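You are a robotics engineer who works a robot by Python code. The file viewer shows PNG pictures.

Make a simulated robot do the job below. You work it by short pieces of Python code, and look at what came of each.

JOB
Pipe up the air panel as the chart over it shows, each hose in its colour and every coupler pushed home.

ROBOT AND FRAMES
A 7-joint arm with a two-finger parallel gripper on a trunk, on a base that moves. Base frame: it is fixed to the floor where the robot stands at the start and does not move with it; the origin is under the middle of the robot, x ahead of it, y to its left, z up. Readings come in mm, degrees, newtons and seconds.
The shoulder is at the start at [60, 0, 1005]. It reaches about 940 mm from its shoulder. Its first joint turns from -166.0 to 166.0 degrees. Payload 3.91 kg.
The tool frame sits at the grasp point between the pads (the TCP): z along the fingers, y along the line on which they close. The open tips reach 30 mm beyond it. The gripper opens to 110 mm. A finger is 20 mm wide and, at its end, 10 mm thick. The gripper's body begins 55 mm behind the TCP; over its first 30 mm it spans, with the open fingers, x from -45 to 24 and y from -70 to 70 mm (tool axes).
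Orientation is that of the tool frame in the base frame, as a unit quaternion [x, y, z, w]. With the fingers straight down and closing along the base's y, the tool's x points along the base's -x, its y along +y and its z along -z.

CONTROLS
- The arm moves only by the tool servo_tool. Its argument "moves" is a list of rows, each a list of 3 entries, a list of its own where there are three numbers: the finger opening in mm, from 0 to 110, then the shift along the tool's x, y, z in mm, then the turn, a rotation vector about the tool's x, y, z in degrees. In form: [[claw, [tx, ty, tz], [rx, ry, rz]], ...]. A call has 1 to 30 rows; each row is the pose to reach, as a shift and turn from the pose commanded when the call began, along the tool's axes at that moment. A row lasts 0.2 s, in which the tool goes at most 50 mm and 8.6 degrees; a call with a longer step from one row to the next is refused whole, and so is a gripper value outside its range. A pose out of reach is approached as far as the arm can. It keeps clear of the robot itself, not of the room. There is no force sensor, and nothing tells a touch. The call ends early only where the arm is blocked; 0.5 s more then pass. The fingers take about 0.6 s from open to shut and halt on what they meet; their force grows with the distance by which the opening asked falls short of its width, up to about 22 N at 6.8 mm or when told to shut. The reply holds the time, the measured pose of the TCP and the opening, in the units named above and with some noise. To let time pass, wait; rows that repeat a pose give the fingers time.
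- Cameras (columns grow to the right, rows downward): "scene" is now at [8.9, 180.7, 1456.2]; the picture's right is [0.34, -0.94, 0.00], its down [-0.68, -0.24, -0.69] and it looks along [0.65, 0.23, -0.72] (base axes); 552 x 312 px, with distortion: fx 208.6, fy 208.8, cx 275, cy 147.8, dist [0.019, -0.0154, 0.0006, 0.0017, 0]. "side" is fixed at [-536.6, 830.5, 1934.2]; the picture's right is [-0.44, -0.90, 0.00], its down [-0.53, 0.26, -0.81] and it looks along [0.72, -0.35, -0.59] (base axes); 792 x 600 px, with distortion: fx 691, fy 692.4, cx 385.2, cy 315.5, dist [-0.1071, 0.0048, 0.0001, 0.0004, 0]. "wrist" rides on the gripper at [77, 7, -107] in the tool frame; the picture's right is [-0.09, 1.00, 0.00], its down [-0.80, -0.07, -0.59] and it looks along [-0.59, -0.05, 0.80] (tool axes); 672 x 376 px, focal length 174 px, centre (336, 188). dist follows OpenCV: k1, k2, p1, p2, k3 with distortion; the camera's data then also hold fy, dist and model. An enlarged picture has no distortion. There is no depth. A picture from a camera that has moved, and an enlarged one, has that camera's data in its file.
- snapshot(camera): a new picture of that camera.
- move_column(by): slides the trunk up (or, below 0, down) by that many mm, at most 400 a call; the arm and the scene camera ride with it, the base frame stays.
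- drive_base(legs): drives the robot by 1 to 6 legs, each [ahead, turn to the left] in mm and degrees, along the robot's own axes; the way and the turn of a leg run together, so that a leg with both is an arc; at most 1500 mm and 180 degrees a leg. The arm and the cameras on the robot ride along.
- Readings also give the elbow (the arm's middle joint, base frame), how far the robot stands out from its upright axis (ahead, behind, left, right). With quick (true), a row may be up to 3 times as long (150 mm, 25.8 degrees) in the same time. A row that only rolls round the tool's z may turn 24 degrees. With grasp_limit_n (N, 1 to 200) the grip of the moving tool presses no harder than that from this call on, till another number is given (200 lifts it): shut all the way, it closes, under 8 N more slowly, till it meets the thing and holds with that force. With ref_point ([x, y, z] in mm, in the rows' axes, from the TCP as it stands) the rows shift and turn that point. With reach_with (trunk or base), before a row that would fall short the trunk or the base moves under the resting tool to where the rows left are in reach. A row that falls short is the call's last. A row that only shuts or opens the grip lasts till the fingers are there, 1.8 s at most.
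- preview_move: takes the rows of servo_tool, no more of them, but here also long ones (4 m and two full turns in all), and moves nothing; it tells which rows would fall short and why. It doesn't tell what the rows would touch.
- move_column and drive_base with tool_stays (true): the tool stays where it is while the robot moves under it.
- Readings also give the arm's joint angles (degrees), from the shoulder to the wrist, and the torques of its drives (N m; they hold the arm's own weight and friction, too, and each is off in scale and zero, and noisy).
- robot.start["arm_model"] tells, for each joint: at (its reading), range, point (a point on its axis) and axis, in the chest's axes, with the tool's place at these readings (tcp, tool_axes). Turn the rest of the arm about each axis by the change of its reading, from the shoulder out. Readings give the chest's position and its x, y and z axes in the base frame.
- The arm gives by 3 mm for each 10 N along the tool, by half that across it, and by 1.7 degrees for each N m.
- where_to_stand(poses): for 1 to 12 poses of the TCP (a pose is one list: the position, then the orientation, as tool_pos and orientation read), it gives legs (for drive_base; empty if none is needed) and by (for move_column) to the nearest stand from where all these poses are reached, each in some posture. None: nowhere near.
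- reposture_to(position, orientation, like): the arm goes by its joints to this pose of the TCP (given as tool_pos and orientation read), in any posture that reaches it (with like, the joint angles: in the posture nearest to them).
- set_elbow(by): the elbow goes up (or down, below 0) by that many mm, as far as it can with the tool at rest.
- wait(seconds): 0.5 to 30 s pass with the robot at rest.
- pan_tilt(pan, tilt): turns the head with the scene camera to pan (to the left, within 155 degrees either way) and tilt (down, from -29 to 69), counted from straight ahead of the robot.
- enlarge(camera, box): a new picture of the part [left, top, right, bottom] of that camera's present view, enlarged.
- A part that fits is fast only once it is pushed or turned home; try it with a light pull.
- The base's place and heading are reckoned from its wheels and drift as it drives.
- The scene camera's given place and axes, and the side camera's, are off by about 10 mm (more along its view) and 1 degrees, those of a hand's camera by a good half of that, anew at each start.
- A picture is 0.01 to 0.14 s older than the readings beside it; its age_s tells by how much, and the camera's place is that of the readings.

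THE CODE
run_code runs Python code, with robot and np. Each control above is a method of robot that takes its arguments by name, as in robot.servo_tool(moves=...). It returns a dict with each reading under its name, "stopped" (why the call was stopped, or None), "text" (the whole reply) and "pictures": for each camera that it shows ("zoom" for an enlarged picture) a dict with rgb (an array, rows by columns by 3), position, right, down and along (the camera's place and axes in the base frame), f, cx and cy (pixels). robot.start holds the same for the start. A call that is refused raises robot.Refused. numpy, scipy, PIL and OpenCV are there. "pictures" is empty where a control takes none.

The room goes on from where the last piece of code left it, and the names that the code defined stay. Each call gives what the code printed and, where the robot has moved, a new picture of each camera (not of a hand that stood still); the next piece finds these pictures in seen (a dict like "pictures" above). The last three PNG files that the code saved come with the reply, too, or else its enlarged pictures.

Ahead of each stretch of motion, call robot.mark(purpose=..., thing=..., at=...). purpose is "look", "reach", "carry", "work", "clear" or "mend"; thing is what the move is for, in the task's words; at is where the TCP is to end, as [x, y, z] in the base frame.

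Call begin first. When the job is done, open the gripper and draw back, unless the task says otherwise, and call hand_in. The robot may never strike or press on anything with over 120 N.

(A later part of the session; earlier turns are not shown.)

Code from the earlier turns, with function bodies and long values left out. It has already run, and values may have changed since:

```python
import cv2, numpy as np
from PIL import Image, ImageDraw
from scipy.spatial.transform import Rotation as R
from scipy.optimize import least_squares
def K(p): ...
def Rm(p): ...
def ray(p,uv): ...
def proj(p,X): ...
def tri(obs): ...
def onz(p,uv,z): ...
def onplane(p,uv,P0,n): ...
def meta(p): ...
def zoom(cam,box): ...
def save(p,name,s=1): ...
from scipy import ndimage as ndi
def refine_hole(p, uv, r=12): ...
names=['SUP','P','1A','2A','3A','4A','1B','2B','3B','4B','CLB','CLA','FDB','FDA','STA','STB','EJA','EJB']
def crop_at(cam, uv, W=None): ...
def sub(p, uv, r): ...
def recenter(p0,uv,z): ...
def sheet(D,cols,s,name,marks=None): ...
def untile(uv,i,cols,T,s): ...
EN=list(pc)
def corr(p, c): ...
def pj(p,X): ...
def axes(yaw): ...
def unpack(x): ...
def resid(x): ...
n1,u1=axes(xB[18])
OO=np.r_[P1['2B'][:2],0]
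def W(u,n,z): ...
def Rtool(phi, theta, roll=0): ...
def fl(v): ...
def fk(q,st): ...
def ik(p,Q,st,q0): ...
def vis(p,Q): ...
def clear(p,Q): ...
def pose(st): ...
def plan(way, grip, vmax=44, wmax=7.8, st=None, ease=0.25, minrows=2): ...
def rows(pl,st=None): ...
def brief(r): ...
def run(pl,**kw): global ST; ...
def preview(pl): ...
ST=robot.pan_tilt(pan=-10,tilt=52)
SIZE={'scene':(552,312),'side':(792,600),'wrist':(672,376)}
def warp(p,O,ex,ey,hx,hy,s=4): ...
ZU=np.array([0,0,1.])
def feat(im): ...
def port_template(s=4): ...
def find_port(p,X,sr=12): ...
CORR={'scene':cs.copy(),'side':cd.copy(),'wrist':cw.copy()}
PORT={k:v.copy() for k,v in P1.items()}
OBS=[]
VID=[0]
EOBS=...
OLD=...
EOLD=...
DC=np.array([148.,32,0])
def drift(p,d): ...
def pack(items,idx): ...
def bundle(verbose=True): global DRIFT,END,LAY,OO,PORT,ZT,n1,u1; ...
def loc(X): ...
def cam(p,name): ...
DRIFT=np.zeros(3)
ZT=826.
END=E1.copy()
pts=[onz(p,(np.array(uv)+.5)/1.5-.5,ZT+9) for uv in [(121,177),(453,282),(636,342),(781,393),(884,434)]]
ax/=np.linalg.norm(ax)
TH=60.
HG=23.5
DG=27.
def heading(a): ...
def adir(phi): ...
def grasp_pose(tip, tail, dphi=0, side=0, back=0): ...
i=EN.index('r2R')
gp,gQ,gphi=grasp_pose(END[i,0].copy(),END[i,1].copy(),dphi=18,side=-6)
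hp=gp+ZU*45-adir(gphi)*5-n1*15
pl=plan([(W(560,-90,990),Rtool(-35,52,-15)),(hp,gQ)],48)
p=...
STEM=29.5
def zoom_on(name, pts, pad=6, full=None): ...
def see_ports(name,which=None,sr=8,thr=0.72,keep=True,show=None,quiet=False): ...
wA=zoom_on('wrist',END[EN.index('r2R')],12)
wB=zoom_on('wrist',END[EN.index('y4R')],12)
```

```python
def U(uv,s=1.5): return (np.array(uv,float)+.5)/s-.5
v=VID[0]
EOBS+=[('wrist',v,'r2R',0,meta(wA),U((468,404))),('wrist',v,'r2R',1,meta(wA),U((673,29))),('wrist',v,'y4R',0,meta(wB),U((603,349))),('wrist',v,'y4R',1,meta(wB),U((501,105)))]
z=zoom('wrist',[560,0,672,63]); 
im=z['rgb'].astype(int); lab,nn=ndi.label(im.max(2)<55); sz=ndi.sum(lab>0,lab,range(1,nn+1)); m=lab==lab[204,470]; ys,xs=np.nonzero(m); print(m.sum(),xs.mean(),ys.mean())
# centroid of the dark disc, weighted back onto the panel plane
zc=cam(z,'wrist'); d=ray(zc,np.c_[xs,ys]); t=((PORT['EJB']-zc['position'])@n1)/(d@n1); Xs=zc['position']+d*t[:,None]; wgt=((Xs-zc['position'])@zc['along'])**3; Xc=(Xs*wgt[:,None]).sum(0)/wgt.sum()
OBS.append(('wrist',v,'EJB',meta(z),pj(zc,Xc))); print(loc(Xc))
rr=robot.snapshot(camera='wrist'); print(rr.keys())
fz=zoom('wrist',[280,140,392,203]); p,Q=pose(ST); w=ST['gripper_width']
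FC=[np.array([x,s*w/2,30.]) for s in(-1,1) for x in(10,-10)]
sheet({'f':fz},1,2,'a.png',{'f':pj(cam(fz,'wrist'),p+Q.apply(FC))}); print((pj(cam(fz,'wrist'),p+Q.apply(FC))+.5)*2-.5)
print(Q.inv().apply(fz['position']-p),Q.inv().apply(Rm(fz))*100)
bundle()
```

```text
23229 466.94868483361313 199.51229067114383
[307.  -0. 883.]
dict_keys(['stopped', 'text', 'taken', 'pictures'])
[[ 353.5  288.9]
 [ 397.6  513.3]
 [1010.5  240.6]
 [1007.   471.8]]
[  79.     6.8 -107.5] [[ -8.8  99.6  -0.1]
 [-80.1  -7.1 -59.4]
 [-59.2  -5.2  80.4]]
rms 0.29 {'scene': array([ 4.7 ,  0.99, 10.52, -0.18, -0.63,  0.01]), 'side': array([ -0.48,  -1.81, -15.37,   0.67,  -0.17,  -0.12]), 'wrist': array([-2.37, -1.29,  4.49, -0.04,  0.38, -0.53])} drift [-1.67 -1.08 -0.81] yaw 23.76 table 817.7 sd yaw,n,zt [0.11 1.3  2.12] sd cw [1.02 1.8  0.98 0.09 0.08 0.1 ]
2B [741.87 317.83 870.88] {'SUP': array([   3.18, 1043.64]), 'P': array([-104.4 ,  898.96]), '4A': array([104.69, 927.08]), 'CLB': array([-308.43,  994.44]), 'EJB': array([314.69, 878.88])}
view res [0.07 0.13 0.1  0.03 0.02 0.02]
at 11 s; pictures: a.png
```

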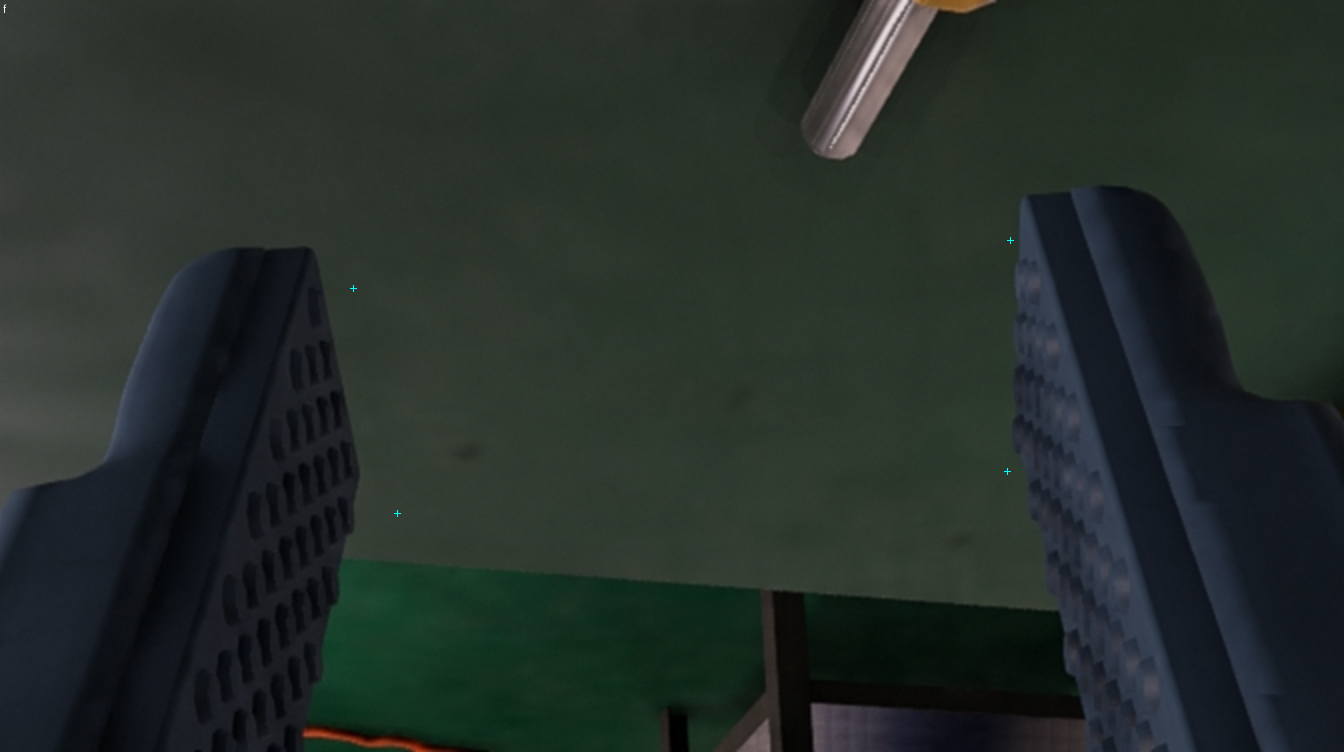

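```python
MT=np.array([77.3,7.2,-107.2]); _M=np.array([[-.0877,.9961,-.0005],[-.8013,-.0707,-.5940],[-.5918,-.0521,.8044]]); _U,_,_V=np.linalg.svd(_M); MR=_U@_V
def now():
    # tool pose as the wrist camera's data give it, averaged
    ps=[];qs=[]
    for _ in range(3):
        z=robot.snapshot(camera='wrist')['pictures']['wrist']; Q=R.from_matrix(Rm(z).T@MR); ps.append(z['position']-Q.apply(MT)); qs.append(Q.as_quat())
    return np.mean(ps,0),R.from_quat(qs).mean(),np.std(ps,0)
p,Q,s_=now(); print(loc(p),s_,loc(pose(ST)[0]),np.degrees((Q*pose(ST)[1].inv()).as_rotvec()))
def nrm(z,uv): return (np.array(uv)-[z['cx'],z['cy']])/z['f']
FOBS=[([10,-1,47.7],nrm(fz,U((313,249),2))),([-10,-1,47.7],nrm(fz,U((358,478),2))),([10,1,47.7],nrm(fz,U((1023,196),2))),([10,-1,110],np.array([-.3805,-.142]))]
def finger_res(cw):
    r=[]
    for (x,s,w),nn in FOBS:
        c=MR@(np.array([x*.97,s*(w/2+.6),29.8])-MT)-cw[:3]; c=R.from_rotvec(np.radians(cw[3:])).inv().apply(c); r+=list((c[:2]-nn*c[2])/.6)
    return np.array(r)
print(finger_res(CORR['wrist'])*.6)
import inspect
src='''
def bundle(verbose=True):
    global PORT,END,n1,u1,OO,ZT,DRIFT,LAY
    items=OLD+OBS+EOLD+EOBS
    idx=[names.index(it[2]) for it in OLD+OBS]+[18+2*EN.index(it[2])+it[3] for it in EOLD+EOBS]
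    D=pack(items,idx); old=(D['view']==0)|(D['cam']==1)
    views=sorted(set(D['view'][(D['cam']!=1)&(D['view']>0)])); vi=np.array([views.index(v)+1 if (v in views) else 0 for v in D['view']])
    sig=np.r_[np.full(len(OLD),.7),np.full(len(OBS),.5),np.full(len(EOLD),1.4),np.full(len(EOBS),2.)]
    for i,it in enumerate(items):
        if it[0]=='wrist' and it[1]>0:
            X=PORT[it[2]] if it[2] in PORT else END[EN.index(it[2]),it[3]]
            sig[i]=max(sig[i],(0.2 if it[2] in PORT else .6)*it[-2]['f']/np.dot(X-it[-2]['position'],it[-2]['along']))
    L0=np.array([[np.dot(PORT[k]-OO,u1),PORT[k][2]] for k in names]); O_=OO.copy(); n_=n1.copy(); y_=np.arctan2(n1[1],n1[0])
    x0=np.r_[CORR['scene'],CORR['side'],CORR['wrist'],DRIFT,0,0,ZT+9,L0.ravel(),END[:,:,:2].ravel(),np.zeros(6*len(views))]
    def un(x):
        n,u=axes(y_+np.radians(x[21])); L=x[24:60].reshape(18,2)
        P=O_+n*x[22]+L[:,:1]*u+L[:,1:]*ZU; E=np.c_[x[60:124].reshape(-1,2),np.full(32,x[23])]
        return n,u,P,E
    def f(x):
        n,u,P,E=un(x); X=np.r_[P,E][D['idx']]
        Rz=R.from_rotvec([0,0,np.radians(x[20])]).as_matrix()
        X=np.where(old[:,None],(X-DC-[x[18],x[19],0])@Rz+DC,X)
        V=np.r_[np.zeros((1,6)),x[124:].reshape(-1,6)]; C=x[:18].reshape(3,6)[D['cam']]+V[vi]
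        c=np.einsum('nij,nj->ni',D['M'],X-D['pos'])-C[:,:3]; c=R.from_rotvec(np.radians(C[:,3:])).inv().apply(c)
        e=(D['f'][:,None]*c[:,:2]/c[:,2:]+D['c']-D['uv'])/sig[:,None]
        return np.r_[e.ravel(),x[:6]/[7,7,12,.7,.7,.7],x[6:12]/[7,7,12,.7,.7,.7],x[12:18]/[4,4,6,.4,.4,.4],x[18:21]/[8,8,1],(V[1:]/[.5,.5,.5,.1,.1,.1]).ravel(),finger_res(x[12:18])]
    s=least_squares(f,x0,loss='soft_l1'); x=s.x
    n1,u1,P,E=un(x); PORT=dict(zip(names,P)); END=E.reshape(16,2,3); ZT=x[23]-9; DRIFT=x[18:21]; OO=np.r_[PORT['2B'][:2],0]
    for i,c in enumerate(['scene','side','wrist']): CORR[c]=x[6*i:6*i+6]
    sd_=np.sqrt(np.diag(np.linalg.inv(s.jac.T@s.jac)))
    if verbose:
        with np.printoptions(precision=2):
            print('rms',np.sqrt(np.mean(f(x)**2)).round(2),CORR,'drift',DRIFT,'yaw',np.degrees(np.arctan2(n1[1],n1[0])).round(2),'axis z',(ZT+9).round(1),'sd yaw,n,zt',sd_[21:24],'sd cw',sd_[12:18]); print('2B',PORT['2B'],{k:loc(PORT[k])[[0,2]] for k in('SUP','P','4A','CLB','EJB')})
            print('view res',np.abs(x[124:].reshape(-1,6)).max(0),'fingers',finger_res(x[12:18])*.6)
'''
exec(src); bundle()
i=EN.index('r2R'); print(loc(END[i]),np.linalg.norm(END[i,0]-END[i,1]),loc(p))
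```

```text
[422.2 -79.6 898.6] [0. 0. 0.] [423.5 -78.7 899.2] [-0. -0.  0.]
[ 1.4 -1.1  1.4 -1.2  0.3 -0.7  1.5 -1. ]
rms 0.29 {'scene': array([ 4.12,  1.32, 12.11, -0.19, -0.62, -0.01]), 'side': array([ -1.49,  -0.29, -13.88,   0.69,  -0.17,  -0.13]), 'wrist': array([-1.34, -2.57,  5.46, -0.1 ,  0.35, -0.53])} drift [-1.53 -1.42 -0.8 ] yaw 23.78 axis z 825.3 sd yaw,n,zt [0.11 1.27 0.86] sd cw [0.41 0.42 0.76 0.08 0.07 0.11]
2B [742.37 318.15 869.49] {'SUP': array([   3.07, 1042.22]), 'P': array([-104.4 ,  897.54]), '4A': array([104.63, 925.7 ]), 'CLB': array([-308.4 ,  992.93]), 'EJB': array([314.75, 877.52])}
view res [0.11 0.15 0.28 0.05 0.04 0.03] fingers [ 0.27 -0.1   0.34 -0.11 -0.46  0.21  0.14 -0.01]
[[473.7 -47.1 825.3]
 [407.6 -48.6 825.3]] 66.20874956044142 [422.2 -80.3 898.6]
at 11 s; pictures: none, as the robot has not moved
```

```python
STEM=30.; HG=24.8; LEN=66.
def grasp_pose(tip,tail,dphi=0,side=0,back=0):
    a=tip-tail; a[2]=0; a/=np.linalg.norm(a); phi=heading(a)+dphi; b=adir(phi)
    c=(tip+tail)/2+a*(LEN/2-STEM-15)
    p=c-b*(DG-15+back)+np.cross(ZU,b)*side; p[2]=ZT+9+HG
    return p,Rtool(phi,TH),phi
def pose(st):
    z=robot.snapshot(camera='wrist')['pictures']['wrist']; Q=R.from_matrix(Rm(z).T@MR); return z['position']-Q.apply(MT),Q
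i=EN.index('r2R'); gp,gQ,gphi=grasp_pose(END[i,0].copy(),END[i,1].copy(),dphi=18,side=-5)
print(loc(gp),gphi)
robot.mark(purpose='reach',thing='red hose, right coupler (for 4B)',at=fl(gp))
pl=plan([(gp+ZU*25,gQ),(gp,gQ)],46,vmax=18)
run(pl); print(ST['joint torques'])
a=zoom('wrist',[270,125,410,203]); save(a,'a.png',1.5)
```

```text
[419.  -56.8 850.1] -70.71936438263249
t 12.3 stopped None loc [420.  -58.2 851.9] grip 46.0 q [ -1.  61. -55.  85.  48.  33.  10.] chest z 1004.4
   off by [ 1.  -1.4  1.8] 0.17
[-0.83, -20.3, -5.8, -4.24, -0.16, -0.05, -0.02]
at 12 s; pictures: scene, wrist, side, a.png
```

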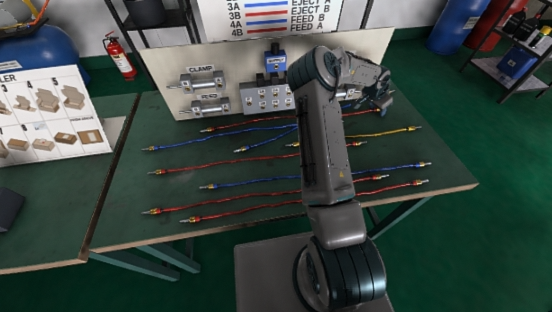

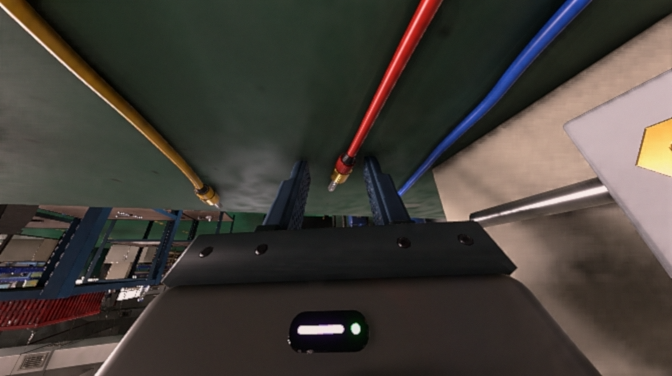

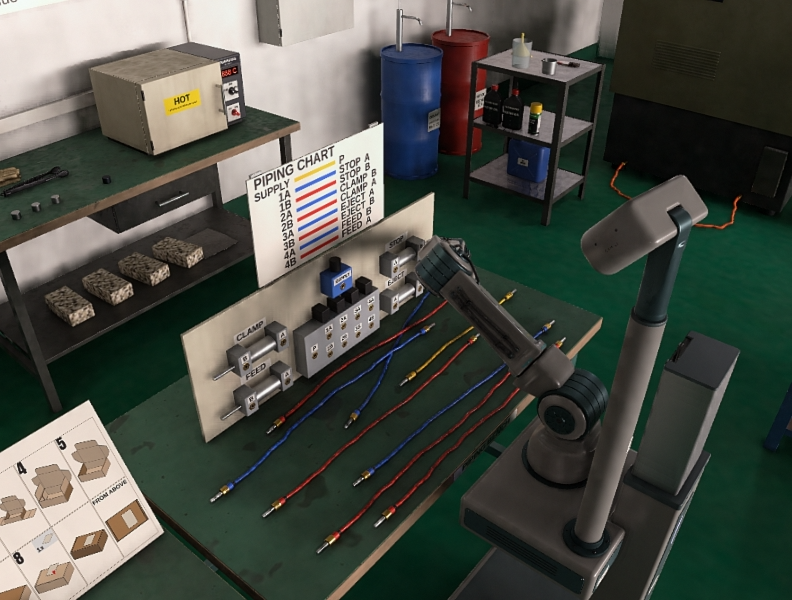

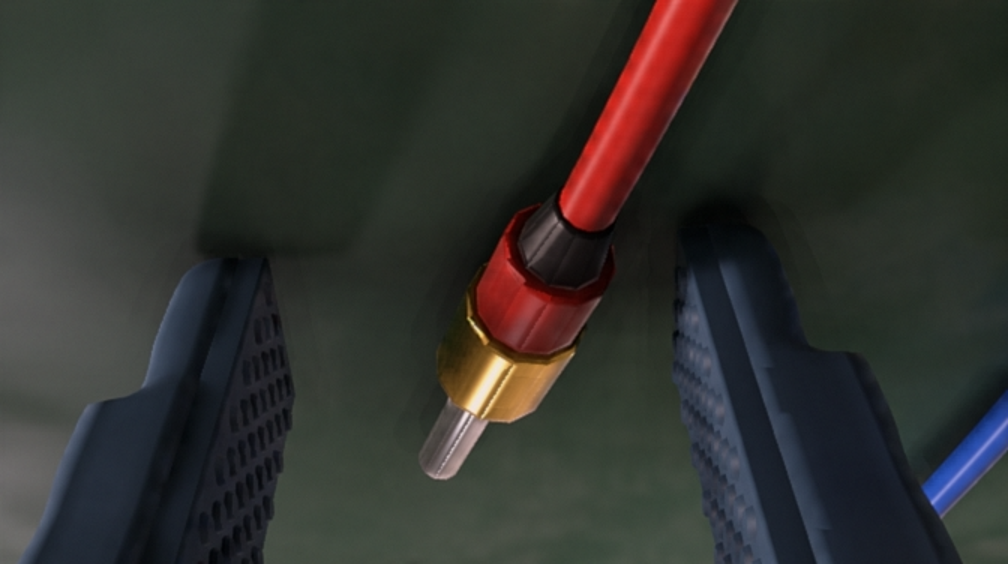

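```python
VID[0]+=1
EOBS+=[('wrist',VID[0],'r2R',0,meta(a),U((438,462))),('wrist',VID[0],'r2R',1,meta(a),U((586,212)))]
bundle()
p,Q=pose(ST); print(loc(p),loc(END[i]))
dz=ZT+9+HG-p[2]; print(dz)
robot.mark(purpose='reach',thing='red hose, right coupler (for 4B)',at=fl(p+ZU*dz))
run([(30,p+ZU*dz,Q),(18,p+ZU*dz,Q),(0,p+ZU*dz,Q)])
a=zoom('wrist',[280,130,392,193]); save(a,'a.png',1.5)
```

```text
rms 0.32 {'scene': array([ 4.65,  0.7 , 12.81, -0.2 , -0.58,  0.01]), 'side': array([ -1.7 ,  -0.79, -10.77,   0.7 ,  -0.13,  -0.12]), 'wrist': array([-1.27, -2.6 ,  5.41, -0.12,  0.31, -0.5 ])} drift [-1.22 -1.36 -0.8 ] yaw 23.76 axis z 826.3 sd yaw,n,zt [0.11 1.22 0.97] sd cw [0.41 0.42 0.73 0.09 0.07 0.11]
2B [742.39 317.09 870.43] {'SUP': array([   3.  , 1042.83]), 'P': array([-104.22,  898.42]), '4A': array([104.41, 926.55]), 'CLB': array([-307.86,  993.6 ]), 'EJB': array([314.22, 878.44])}
view res [0.25 0.84 0.25 0.07 0.03 0.03] fingers [ 0.29 -0.09  0.37 -0.11 -0.45  0.19  0.18  0.02]
[419.  -57.6 851.9] [[473.1 -47.  826.3]
 [407.  -48.2 826.3]]
-0.8012433904173122
t 13.9 stopped None loc [417.8 -56.5 850.5] grip 13.8 q [ -2.  61. -55.  85.  48.  33.  10.] chest z 1004.3
   off by [-1.3  1.1 -0.6] 0.21
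at 14 s; pictures: scene, wrist, side, a.png
```

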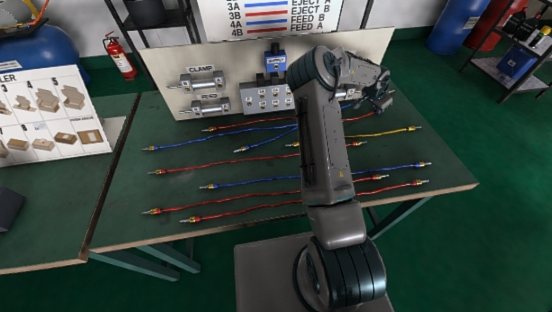

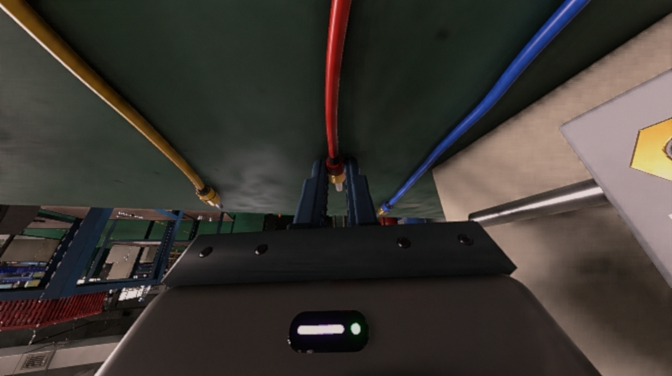

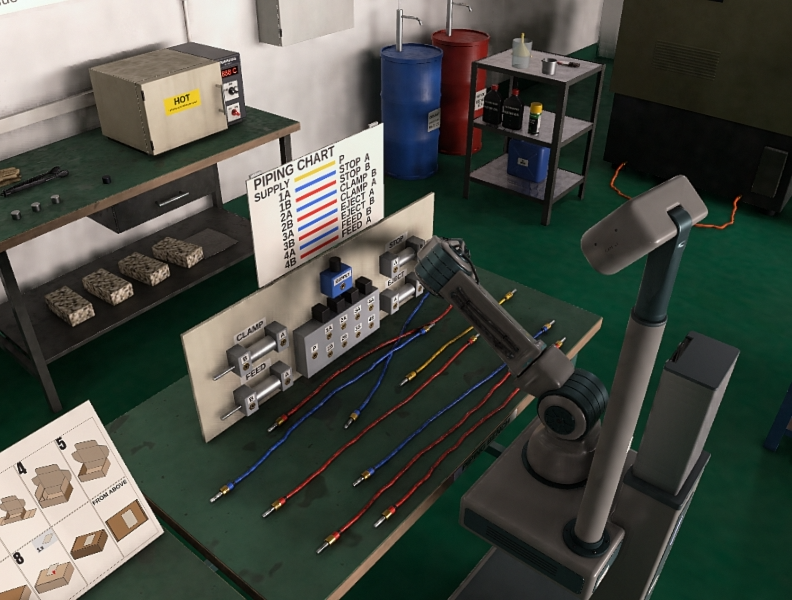

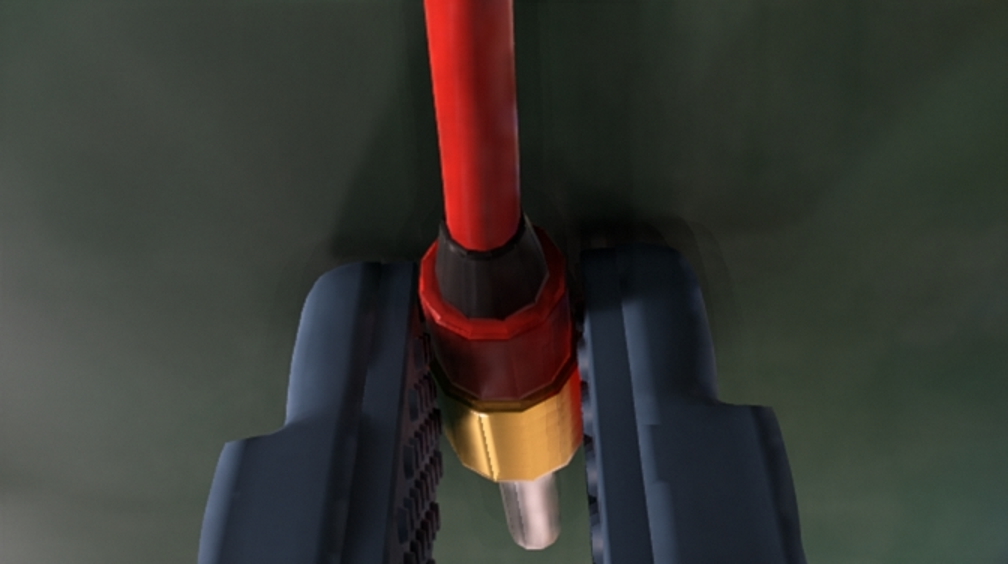

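```python
p,Q=pose(ST); c=cam(a,'wrist')
tipT=Q.inv().apply(onz(c,U((535,530)),ZT+9)-p); tailT=Q.inv().apply(onz(c,U((481,222)),ZT+9)-p)
print(tipT,tailT,np.linalg.norm(tipT-tailT))
Q0=Rtool(0,TH); print('tip rel TCP in panel axes',loc(OO+Q0.apply(tipT)),loc(OO+Q0.apply(tailT)))
def pre_pose(port,gap=14,tip=None):
    Q0=Rtool(0,TH); tip=Q0.inv().apply(n1*(DG+STEM)-ZU*(HG-.5)) if tip is None else tip
    return PORT[port]-n1*gap-Q0.apply(tip),Q0
pp,pQ=pre_pose('4B',18,tipT)
pl=plan([(p+ZU*60-n1*25,Q),(W(300,-190,950),Rtool(-35,TH)),(pp-n1*60+ZU*10,pQ),(pp,pQ)],0,vmax=38)
preview(pl); 
robot.mark(purpose='carry',thing='red hose coupler to 4B',at=fl(pp))
run(pl)
o=see_ports('wrist',show='a.png')
```

```text
[-36.7   0.7  49. ] [19.7 -0.5 16.6] 65.07147835387151
tip rel TCP in panel axes [ -0.7  56.3 -24.1] [  0.5  -8.8 -24.2]
15 rows: every row is in reach
t 17.3 stopped None loc [103.7 -76.3 894.5] grip 13.7 q [  2.  25. -10. 119.  56.  12. -63.] chest z 1005.0
   off by [-1.4 -2.1  0. ] 0.32
wrist view 8 {'P': (-0.5, 0.1), '1B': (-0.3, -0.0), '2B': (-0.1, -0.0), '3B': (-0.1, 0.1), '4B': (0.3, 0.0), 'FDA': (-0.8, 0.1), 'EJA': (0.6, 0.0), 'EJB': (1.0, 0.1)}
at 19 s; pictures: scene, wrist, side, a.png
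```

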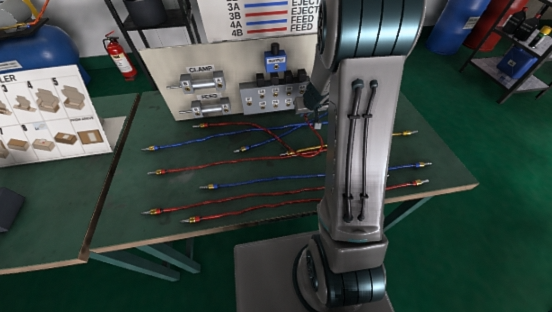

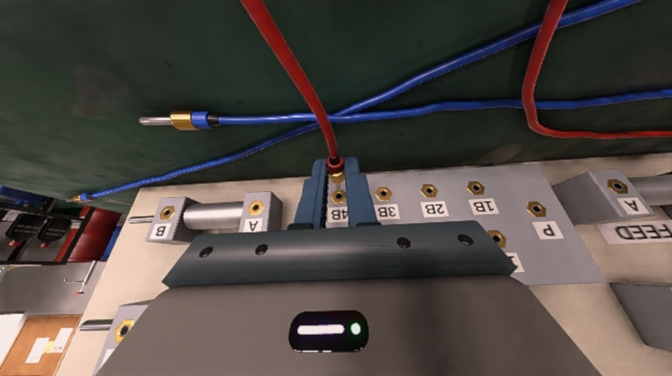

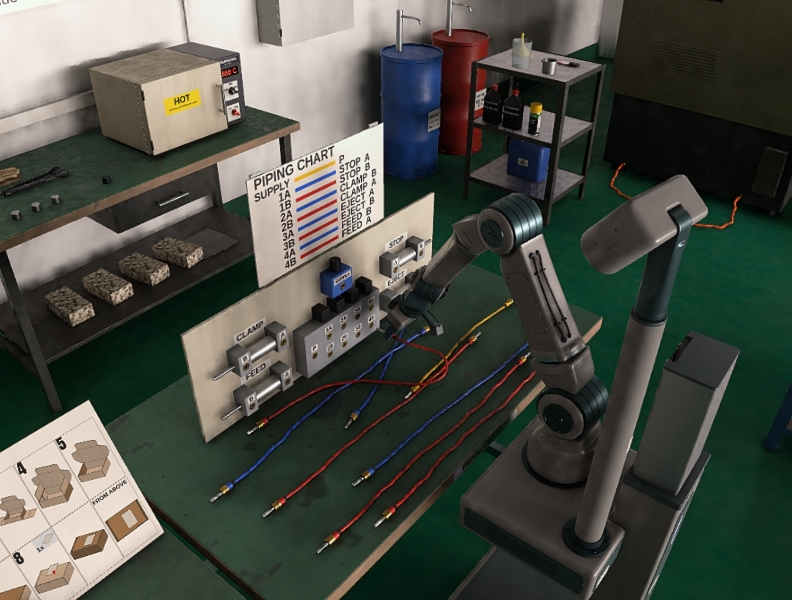

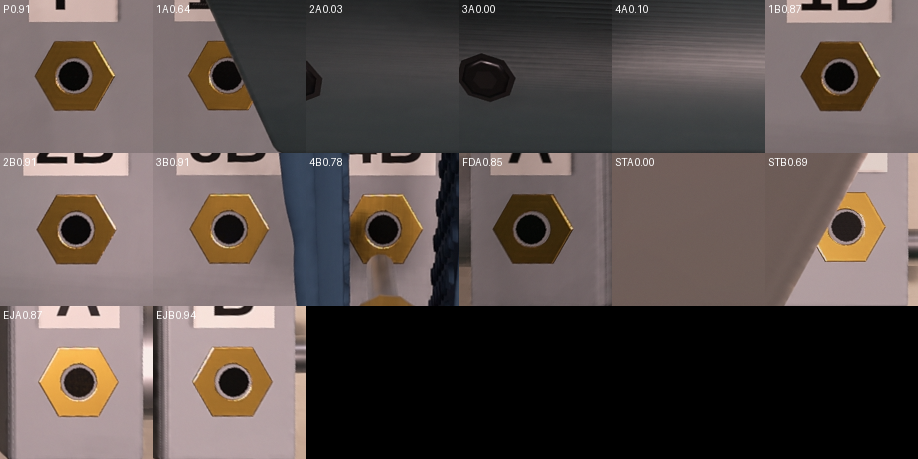

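```python
bundle()
def model_pts(tip,ax):
    # outline rings of the coupler: (distance behind the tip, radius)
    e1=np.cross(ax,ZU); e1/=np.linalg.norm(e1); e2=np.cross(ax,e1); t=np.linspace(0,2*np.pi,25)[:,None]
    return [tip-ax*s+r*(np.cos(t)*e1+np.sin(t)*e2) for s,r in RINGS]
RINGS=[(1,3.1),(30,7.7),(46,7.7),(58,6.8),(66,3.5)]
def overlay(z,name,tip,ax,s=1.5,port=None):
    c=cam(z,name); im=Image.fromarray(z['rgb']).resize((int(z['rgb'].shape[1]*s),int(z['rgb'].shape[0]*s)),Image.BICUBIC); d=ImageDraw.Draw(im)
    for ring in model_pts(tip,ax):
        for u,v in (pj(c,ring)+.5)*s-.5: d.ellipse([u-.8,v-.8,u+.8,v+.8],fill='cyan')
    if port is not None:
        u,v=(pj(c,PORT[port])+.5)*s-.5; d.line([u-4,v,u+4,v],fill='lime'); d.line([u,v-4,u,v+4],fill='lime')
    return im
axT=(tipT-tailT)/np.linalg.norm(tipT-tailT)
def views(port,tipT,axT):
    p,Q=pose(ST); tip=p+Q.apply(tipT); ax=Q.apply(axT); pts=np.array([tip,tip-ax*66,PORT[port]]); Z={}
    for nm,fn in (('wrist','a.png'),('side','b.png'),('scene','c.png')):
        Z[nm]=zoom_on(nm,pts,8); overlay(Z[nm],nm,tip,ax,2 if nm!='side' else 1.5,port).save(fn)
    print('tip rel port',loc(tip)-loc(PORT[port]),'axis',loc(OO+ax*100))
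    return Z
Z=views('4B',tipT,axT)
```

```text
rms 0.31 {'scene': array([ 5.06,  0.85, 12.99, -0.21, -0.59, -0.02]), 'side': array([-0.8 , -0.41, -9.72,  0.71, -0.15, -0.14]), 'wrist': array([-1.33, -2.63,  5.57, -0.12,  0.32, -0.53])} drift [-1.16 -1.54 -0.8 ] yaw 23.79 axis z 826.4 sd yaw,n,zt [0.08 0.78 0.73] sd cw [0.37 0.41 0.64 0.08 0.06 0.08]
2B [742.   316.6  870.54] {'SUP': array([   2.92, 1042.85]), 'P': array([-104.18,  898.53]), '4A': array([104.28, 926.69]), 'CLB': array([-307.68,  993.59]), 'EJB': array([313.96, 878.68])}
view res [0.26 0.75 0.38 0.08 0.04 0.03] fingers [ 0.31 -0.1   0.39 -0.1  -0.37  0.2   0.17 -0.  ]
tip rel port [ -1.7 -19.8  -0.3] axis [ -1.9 100.   -0.4]
at 19 s; pictures: a.png, b.png, c.png
```

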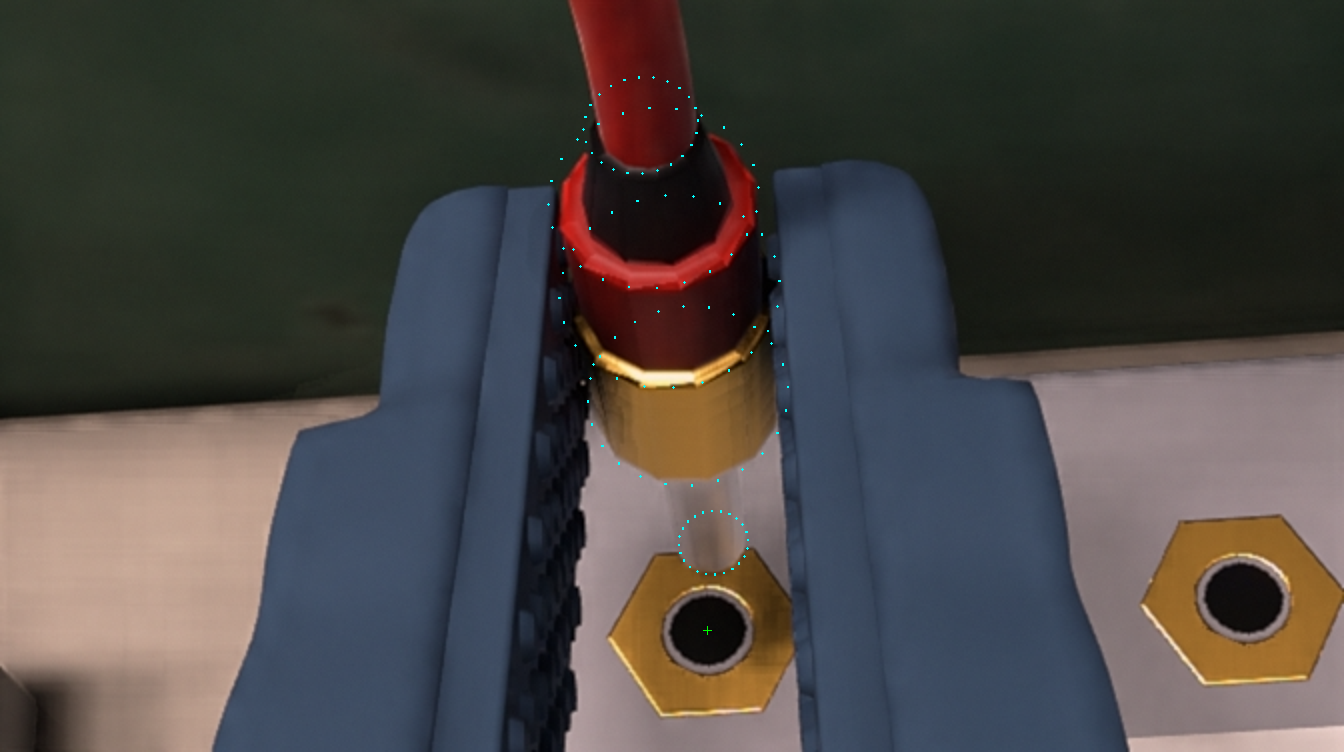

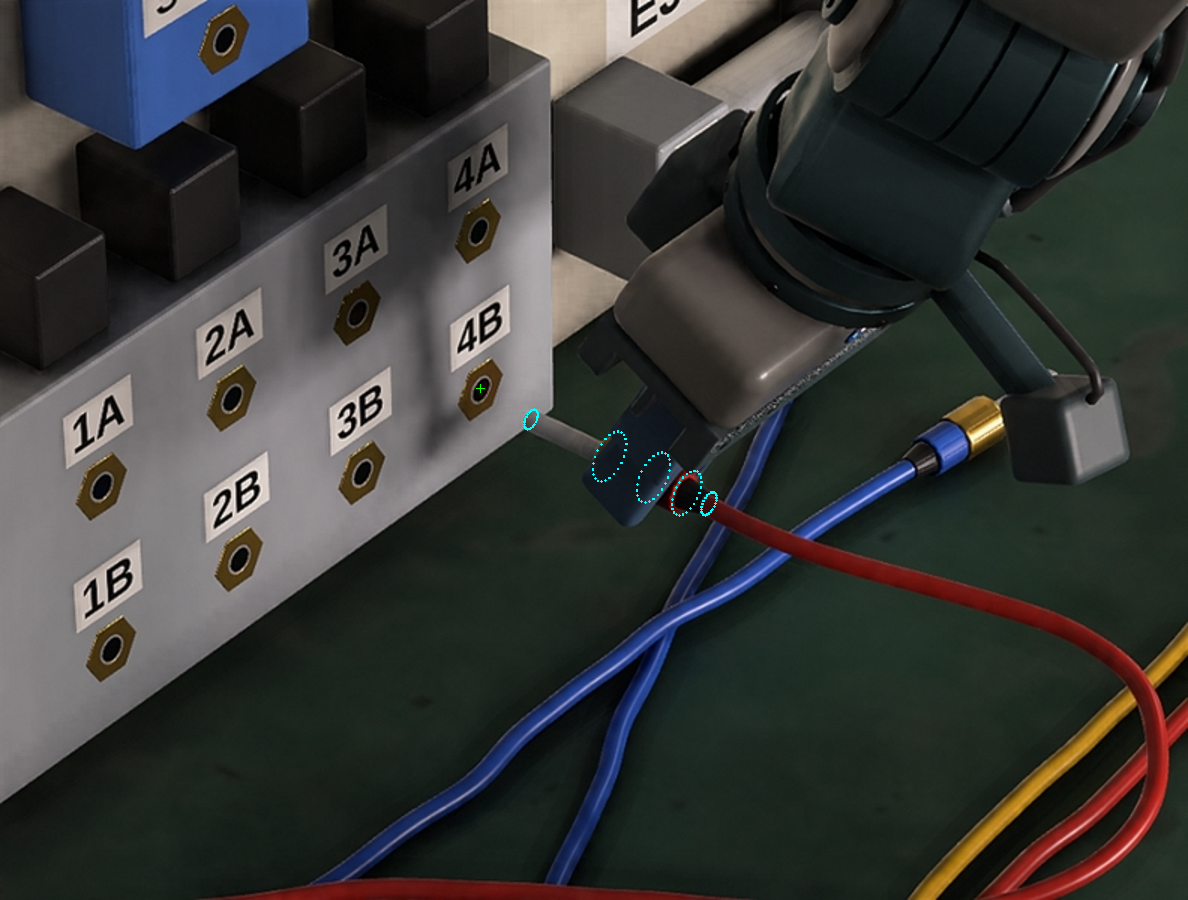

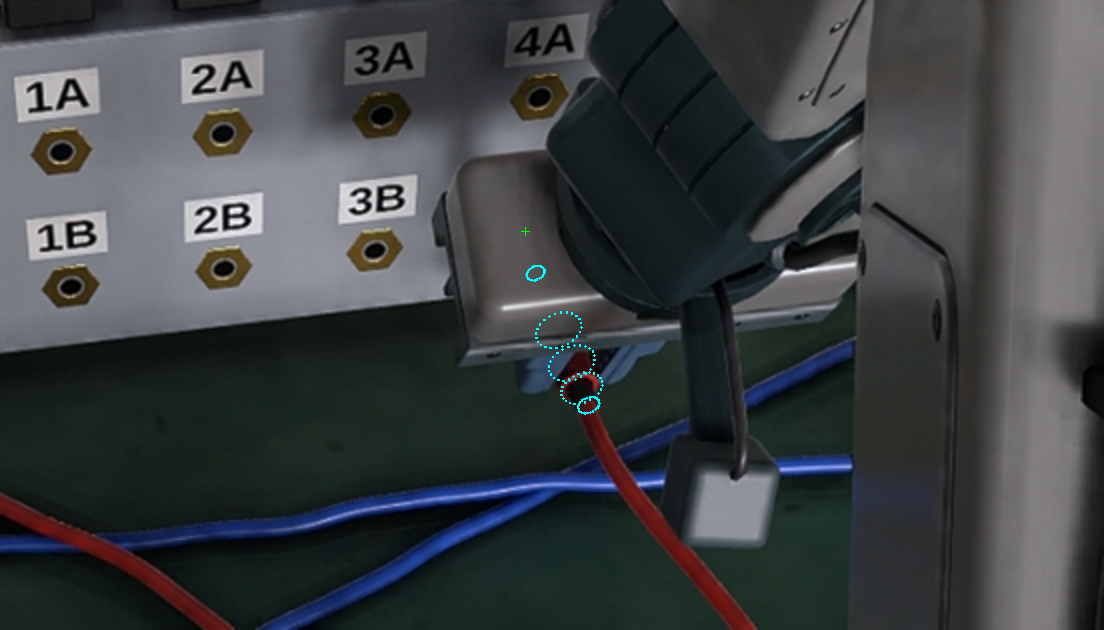

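```python
def aligned(port,depth,tipT,axT,off=(0,0)):
    # tool pose with the stem on the port's axis, its tip 'depth' beyond the port's face
    Q0=Rtool(0,TH); ax=Q0.apply(axT); v=np.cross(ax,n1); Q1=R.from_rotvec(v)*Q0
    return PORT[port]+n1*depth+u1*off[0]+ZU*off[1]-Q1.apply(tipT),Q1
robot.mark(purpose='work',thing='red hose coupler into 4B',at=fl(aligned('4B',30,tipT,axT)[0]))
pl=[(0,)+aligned('4B',d,tipT,axT) for d in (-14,-8,-4,-1,2,6,10)]
run(pl); print(ST['joint torques'])
Z=views('4B',tipT,axT)
```

```text
t 20.2 stopped None loc [104.1 -45.2 895.3] grip 13.7 q [ -1.  28. -14. 114.  54.  14. -59.] chest z 1004.9
   off by [0.1 1.1 0.5] 0.55
[0.91, -17.46, -1.21, -7.06, 0.15, -0.7, 0.06]
tip rel port [-0.3 11.2  0.8] axis [ -0.8 100.    0.5]
at 20 s; pictures: scene, wrist, side, a.png, b.png, c.png
```

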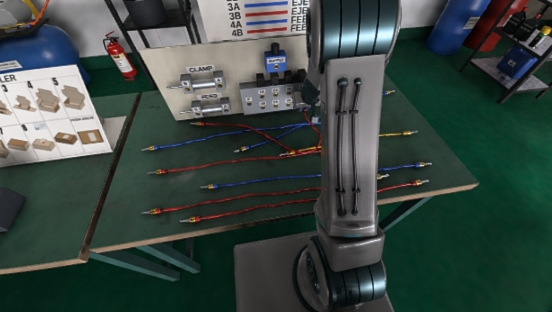

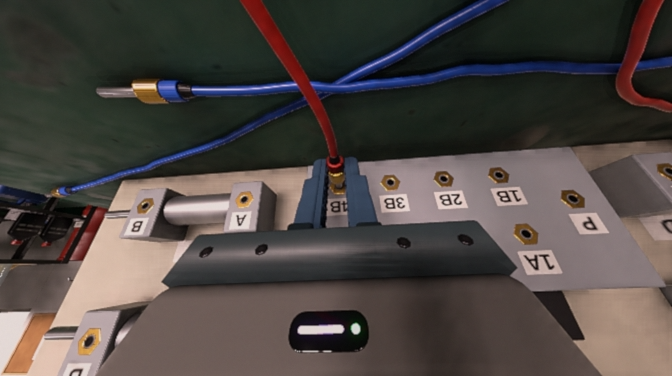

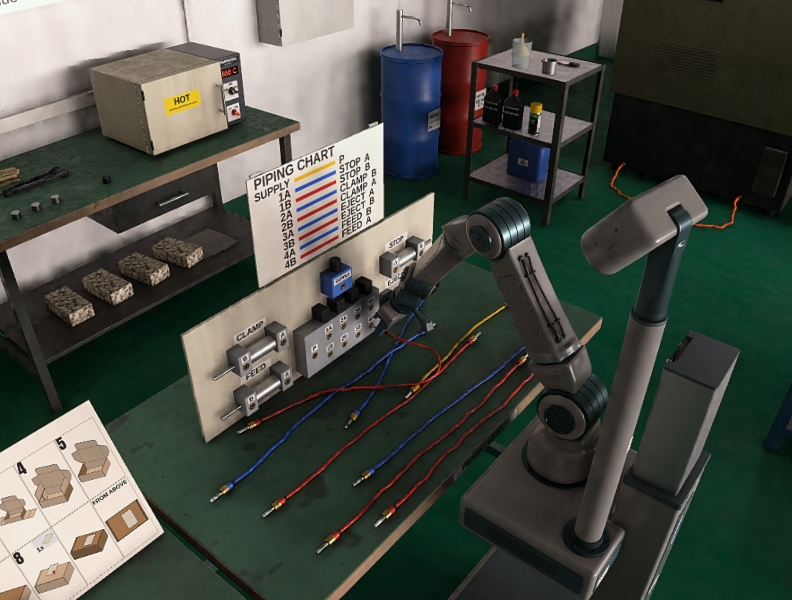

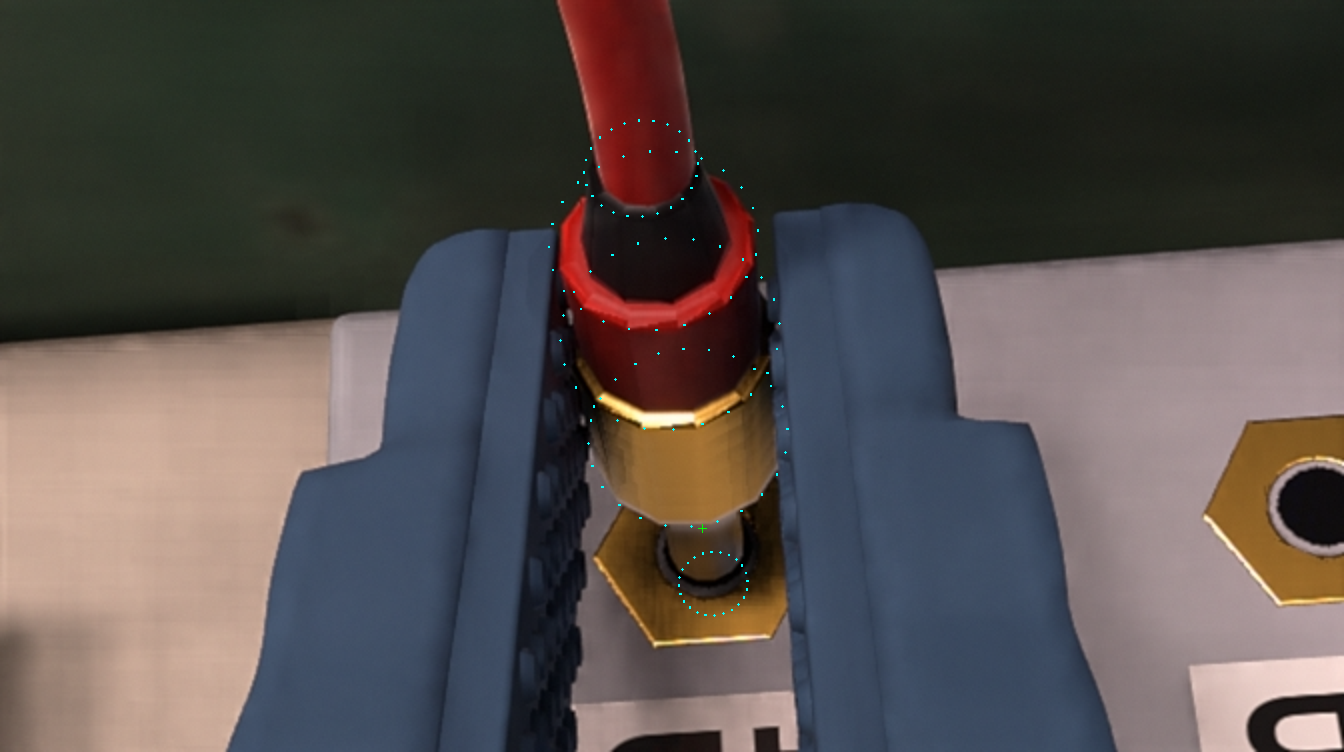

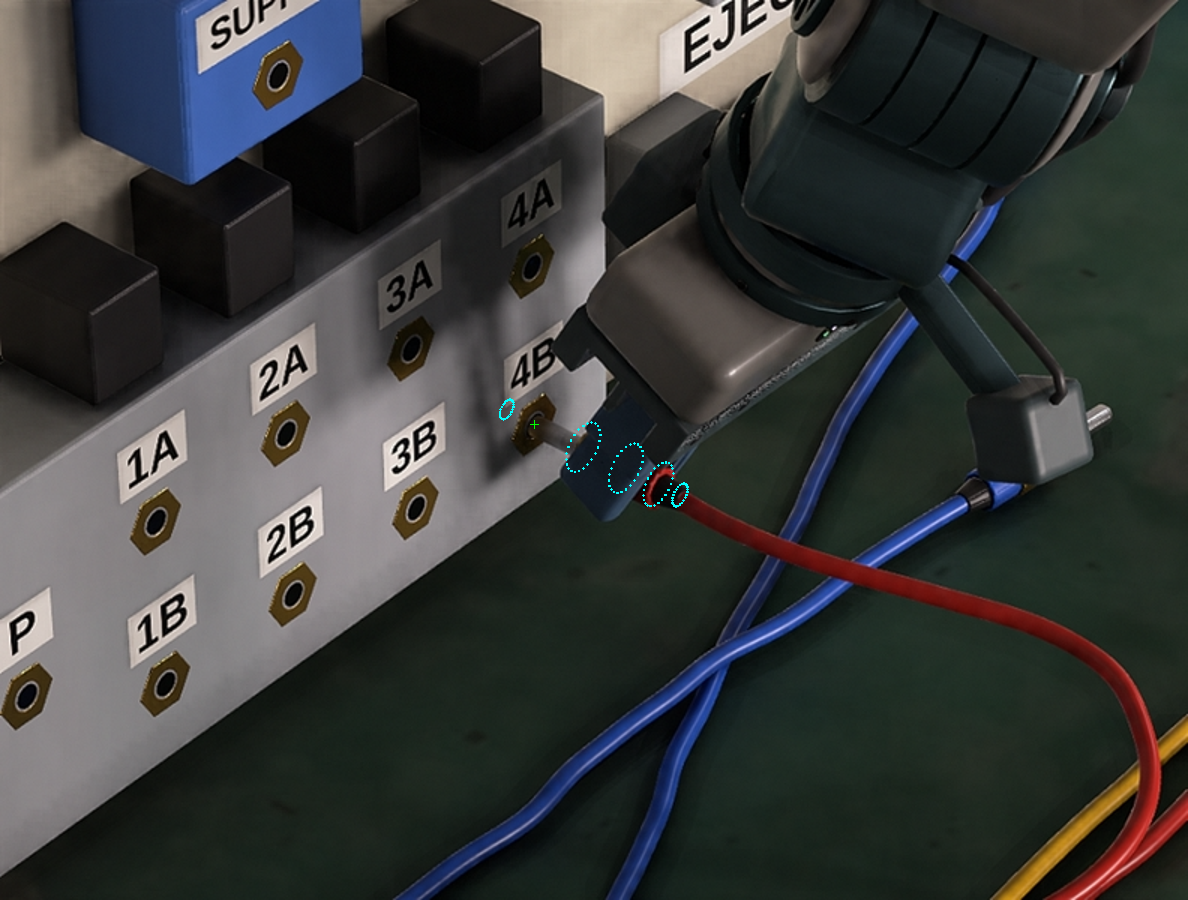

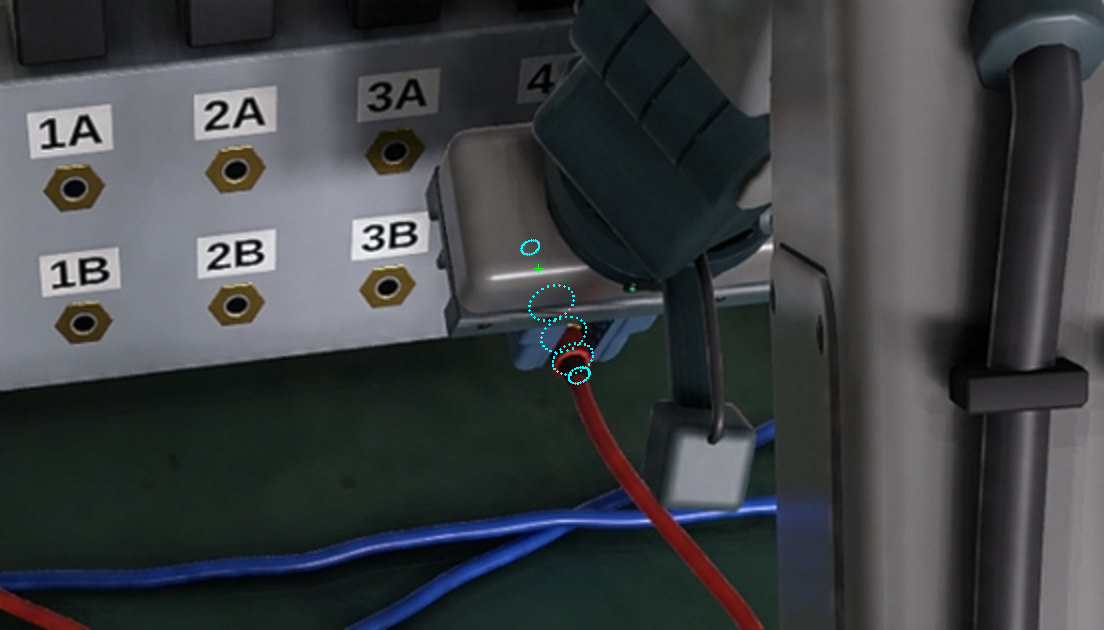

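```python
def jac(st):
    q=np.array(st['joint angles'],float); p0=fk(q,st)[0]
    return np.array([(fk(q+np.eye(7)[i]*.01,st)[0]-p0)/np.radians(.01)/1000 for i in range(7)])
def force(st,st0):
    F=np.linalg.lstsq(jac(st),np.array(st['joint torques'])-st0['joint torques'],rcond=None)[0]; return loc(OO+F)
ST0=ST; p,Q=pose(ST)
pl=[(0,p+n1*d,Q) for d in (4,9,14,17.5,20,20.5)]
run(pl); print(ST['joint torques'],force(ST,ST0))
Z=views('4B',tipT,axT)
```

```text
t 21.7 stopped None loc [106.  -30.6 895.9] grip 13.7 q [ -4.  31. -17. 110.  51.  16. -54.] chest z 1005.0
   off by [ 1.9 -6.   0.7] 0.71
[-0.31, -18.02, -0.5, -11.05, 0.56, -1.58, 0.03] [-0.3 10.3 -1. ]
tip rel port [ 1.9 25.5  0.9] axis [ -0.3 100.   -0.6]
at 22 s; pictures: scene, wrist, side, a.png, b.png, c.png
```

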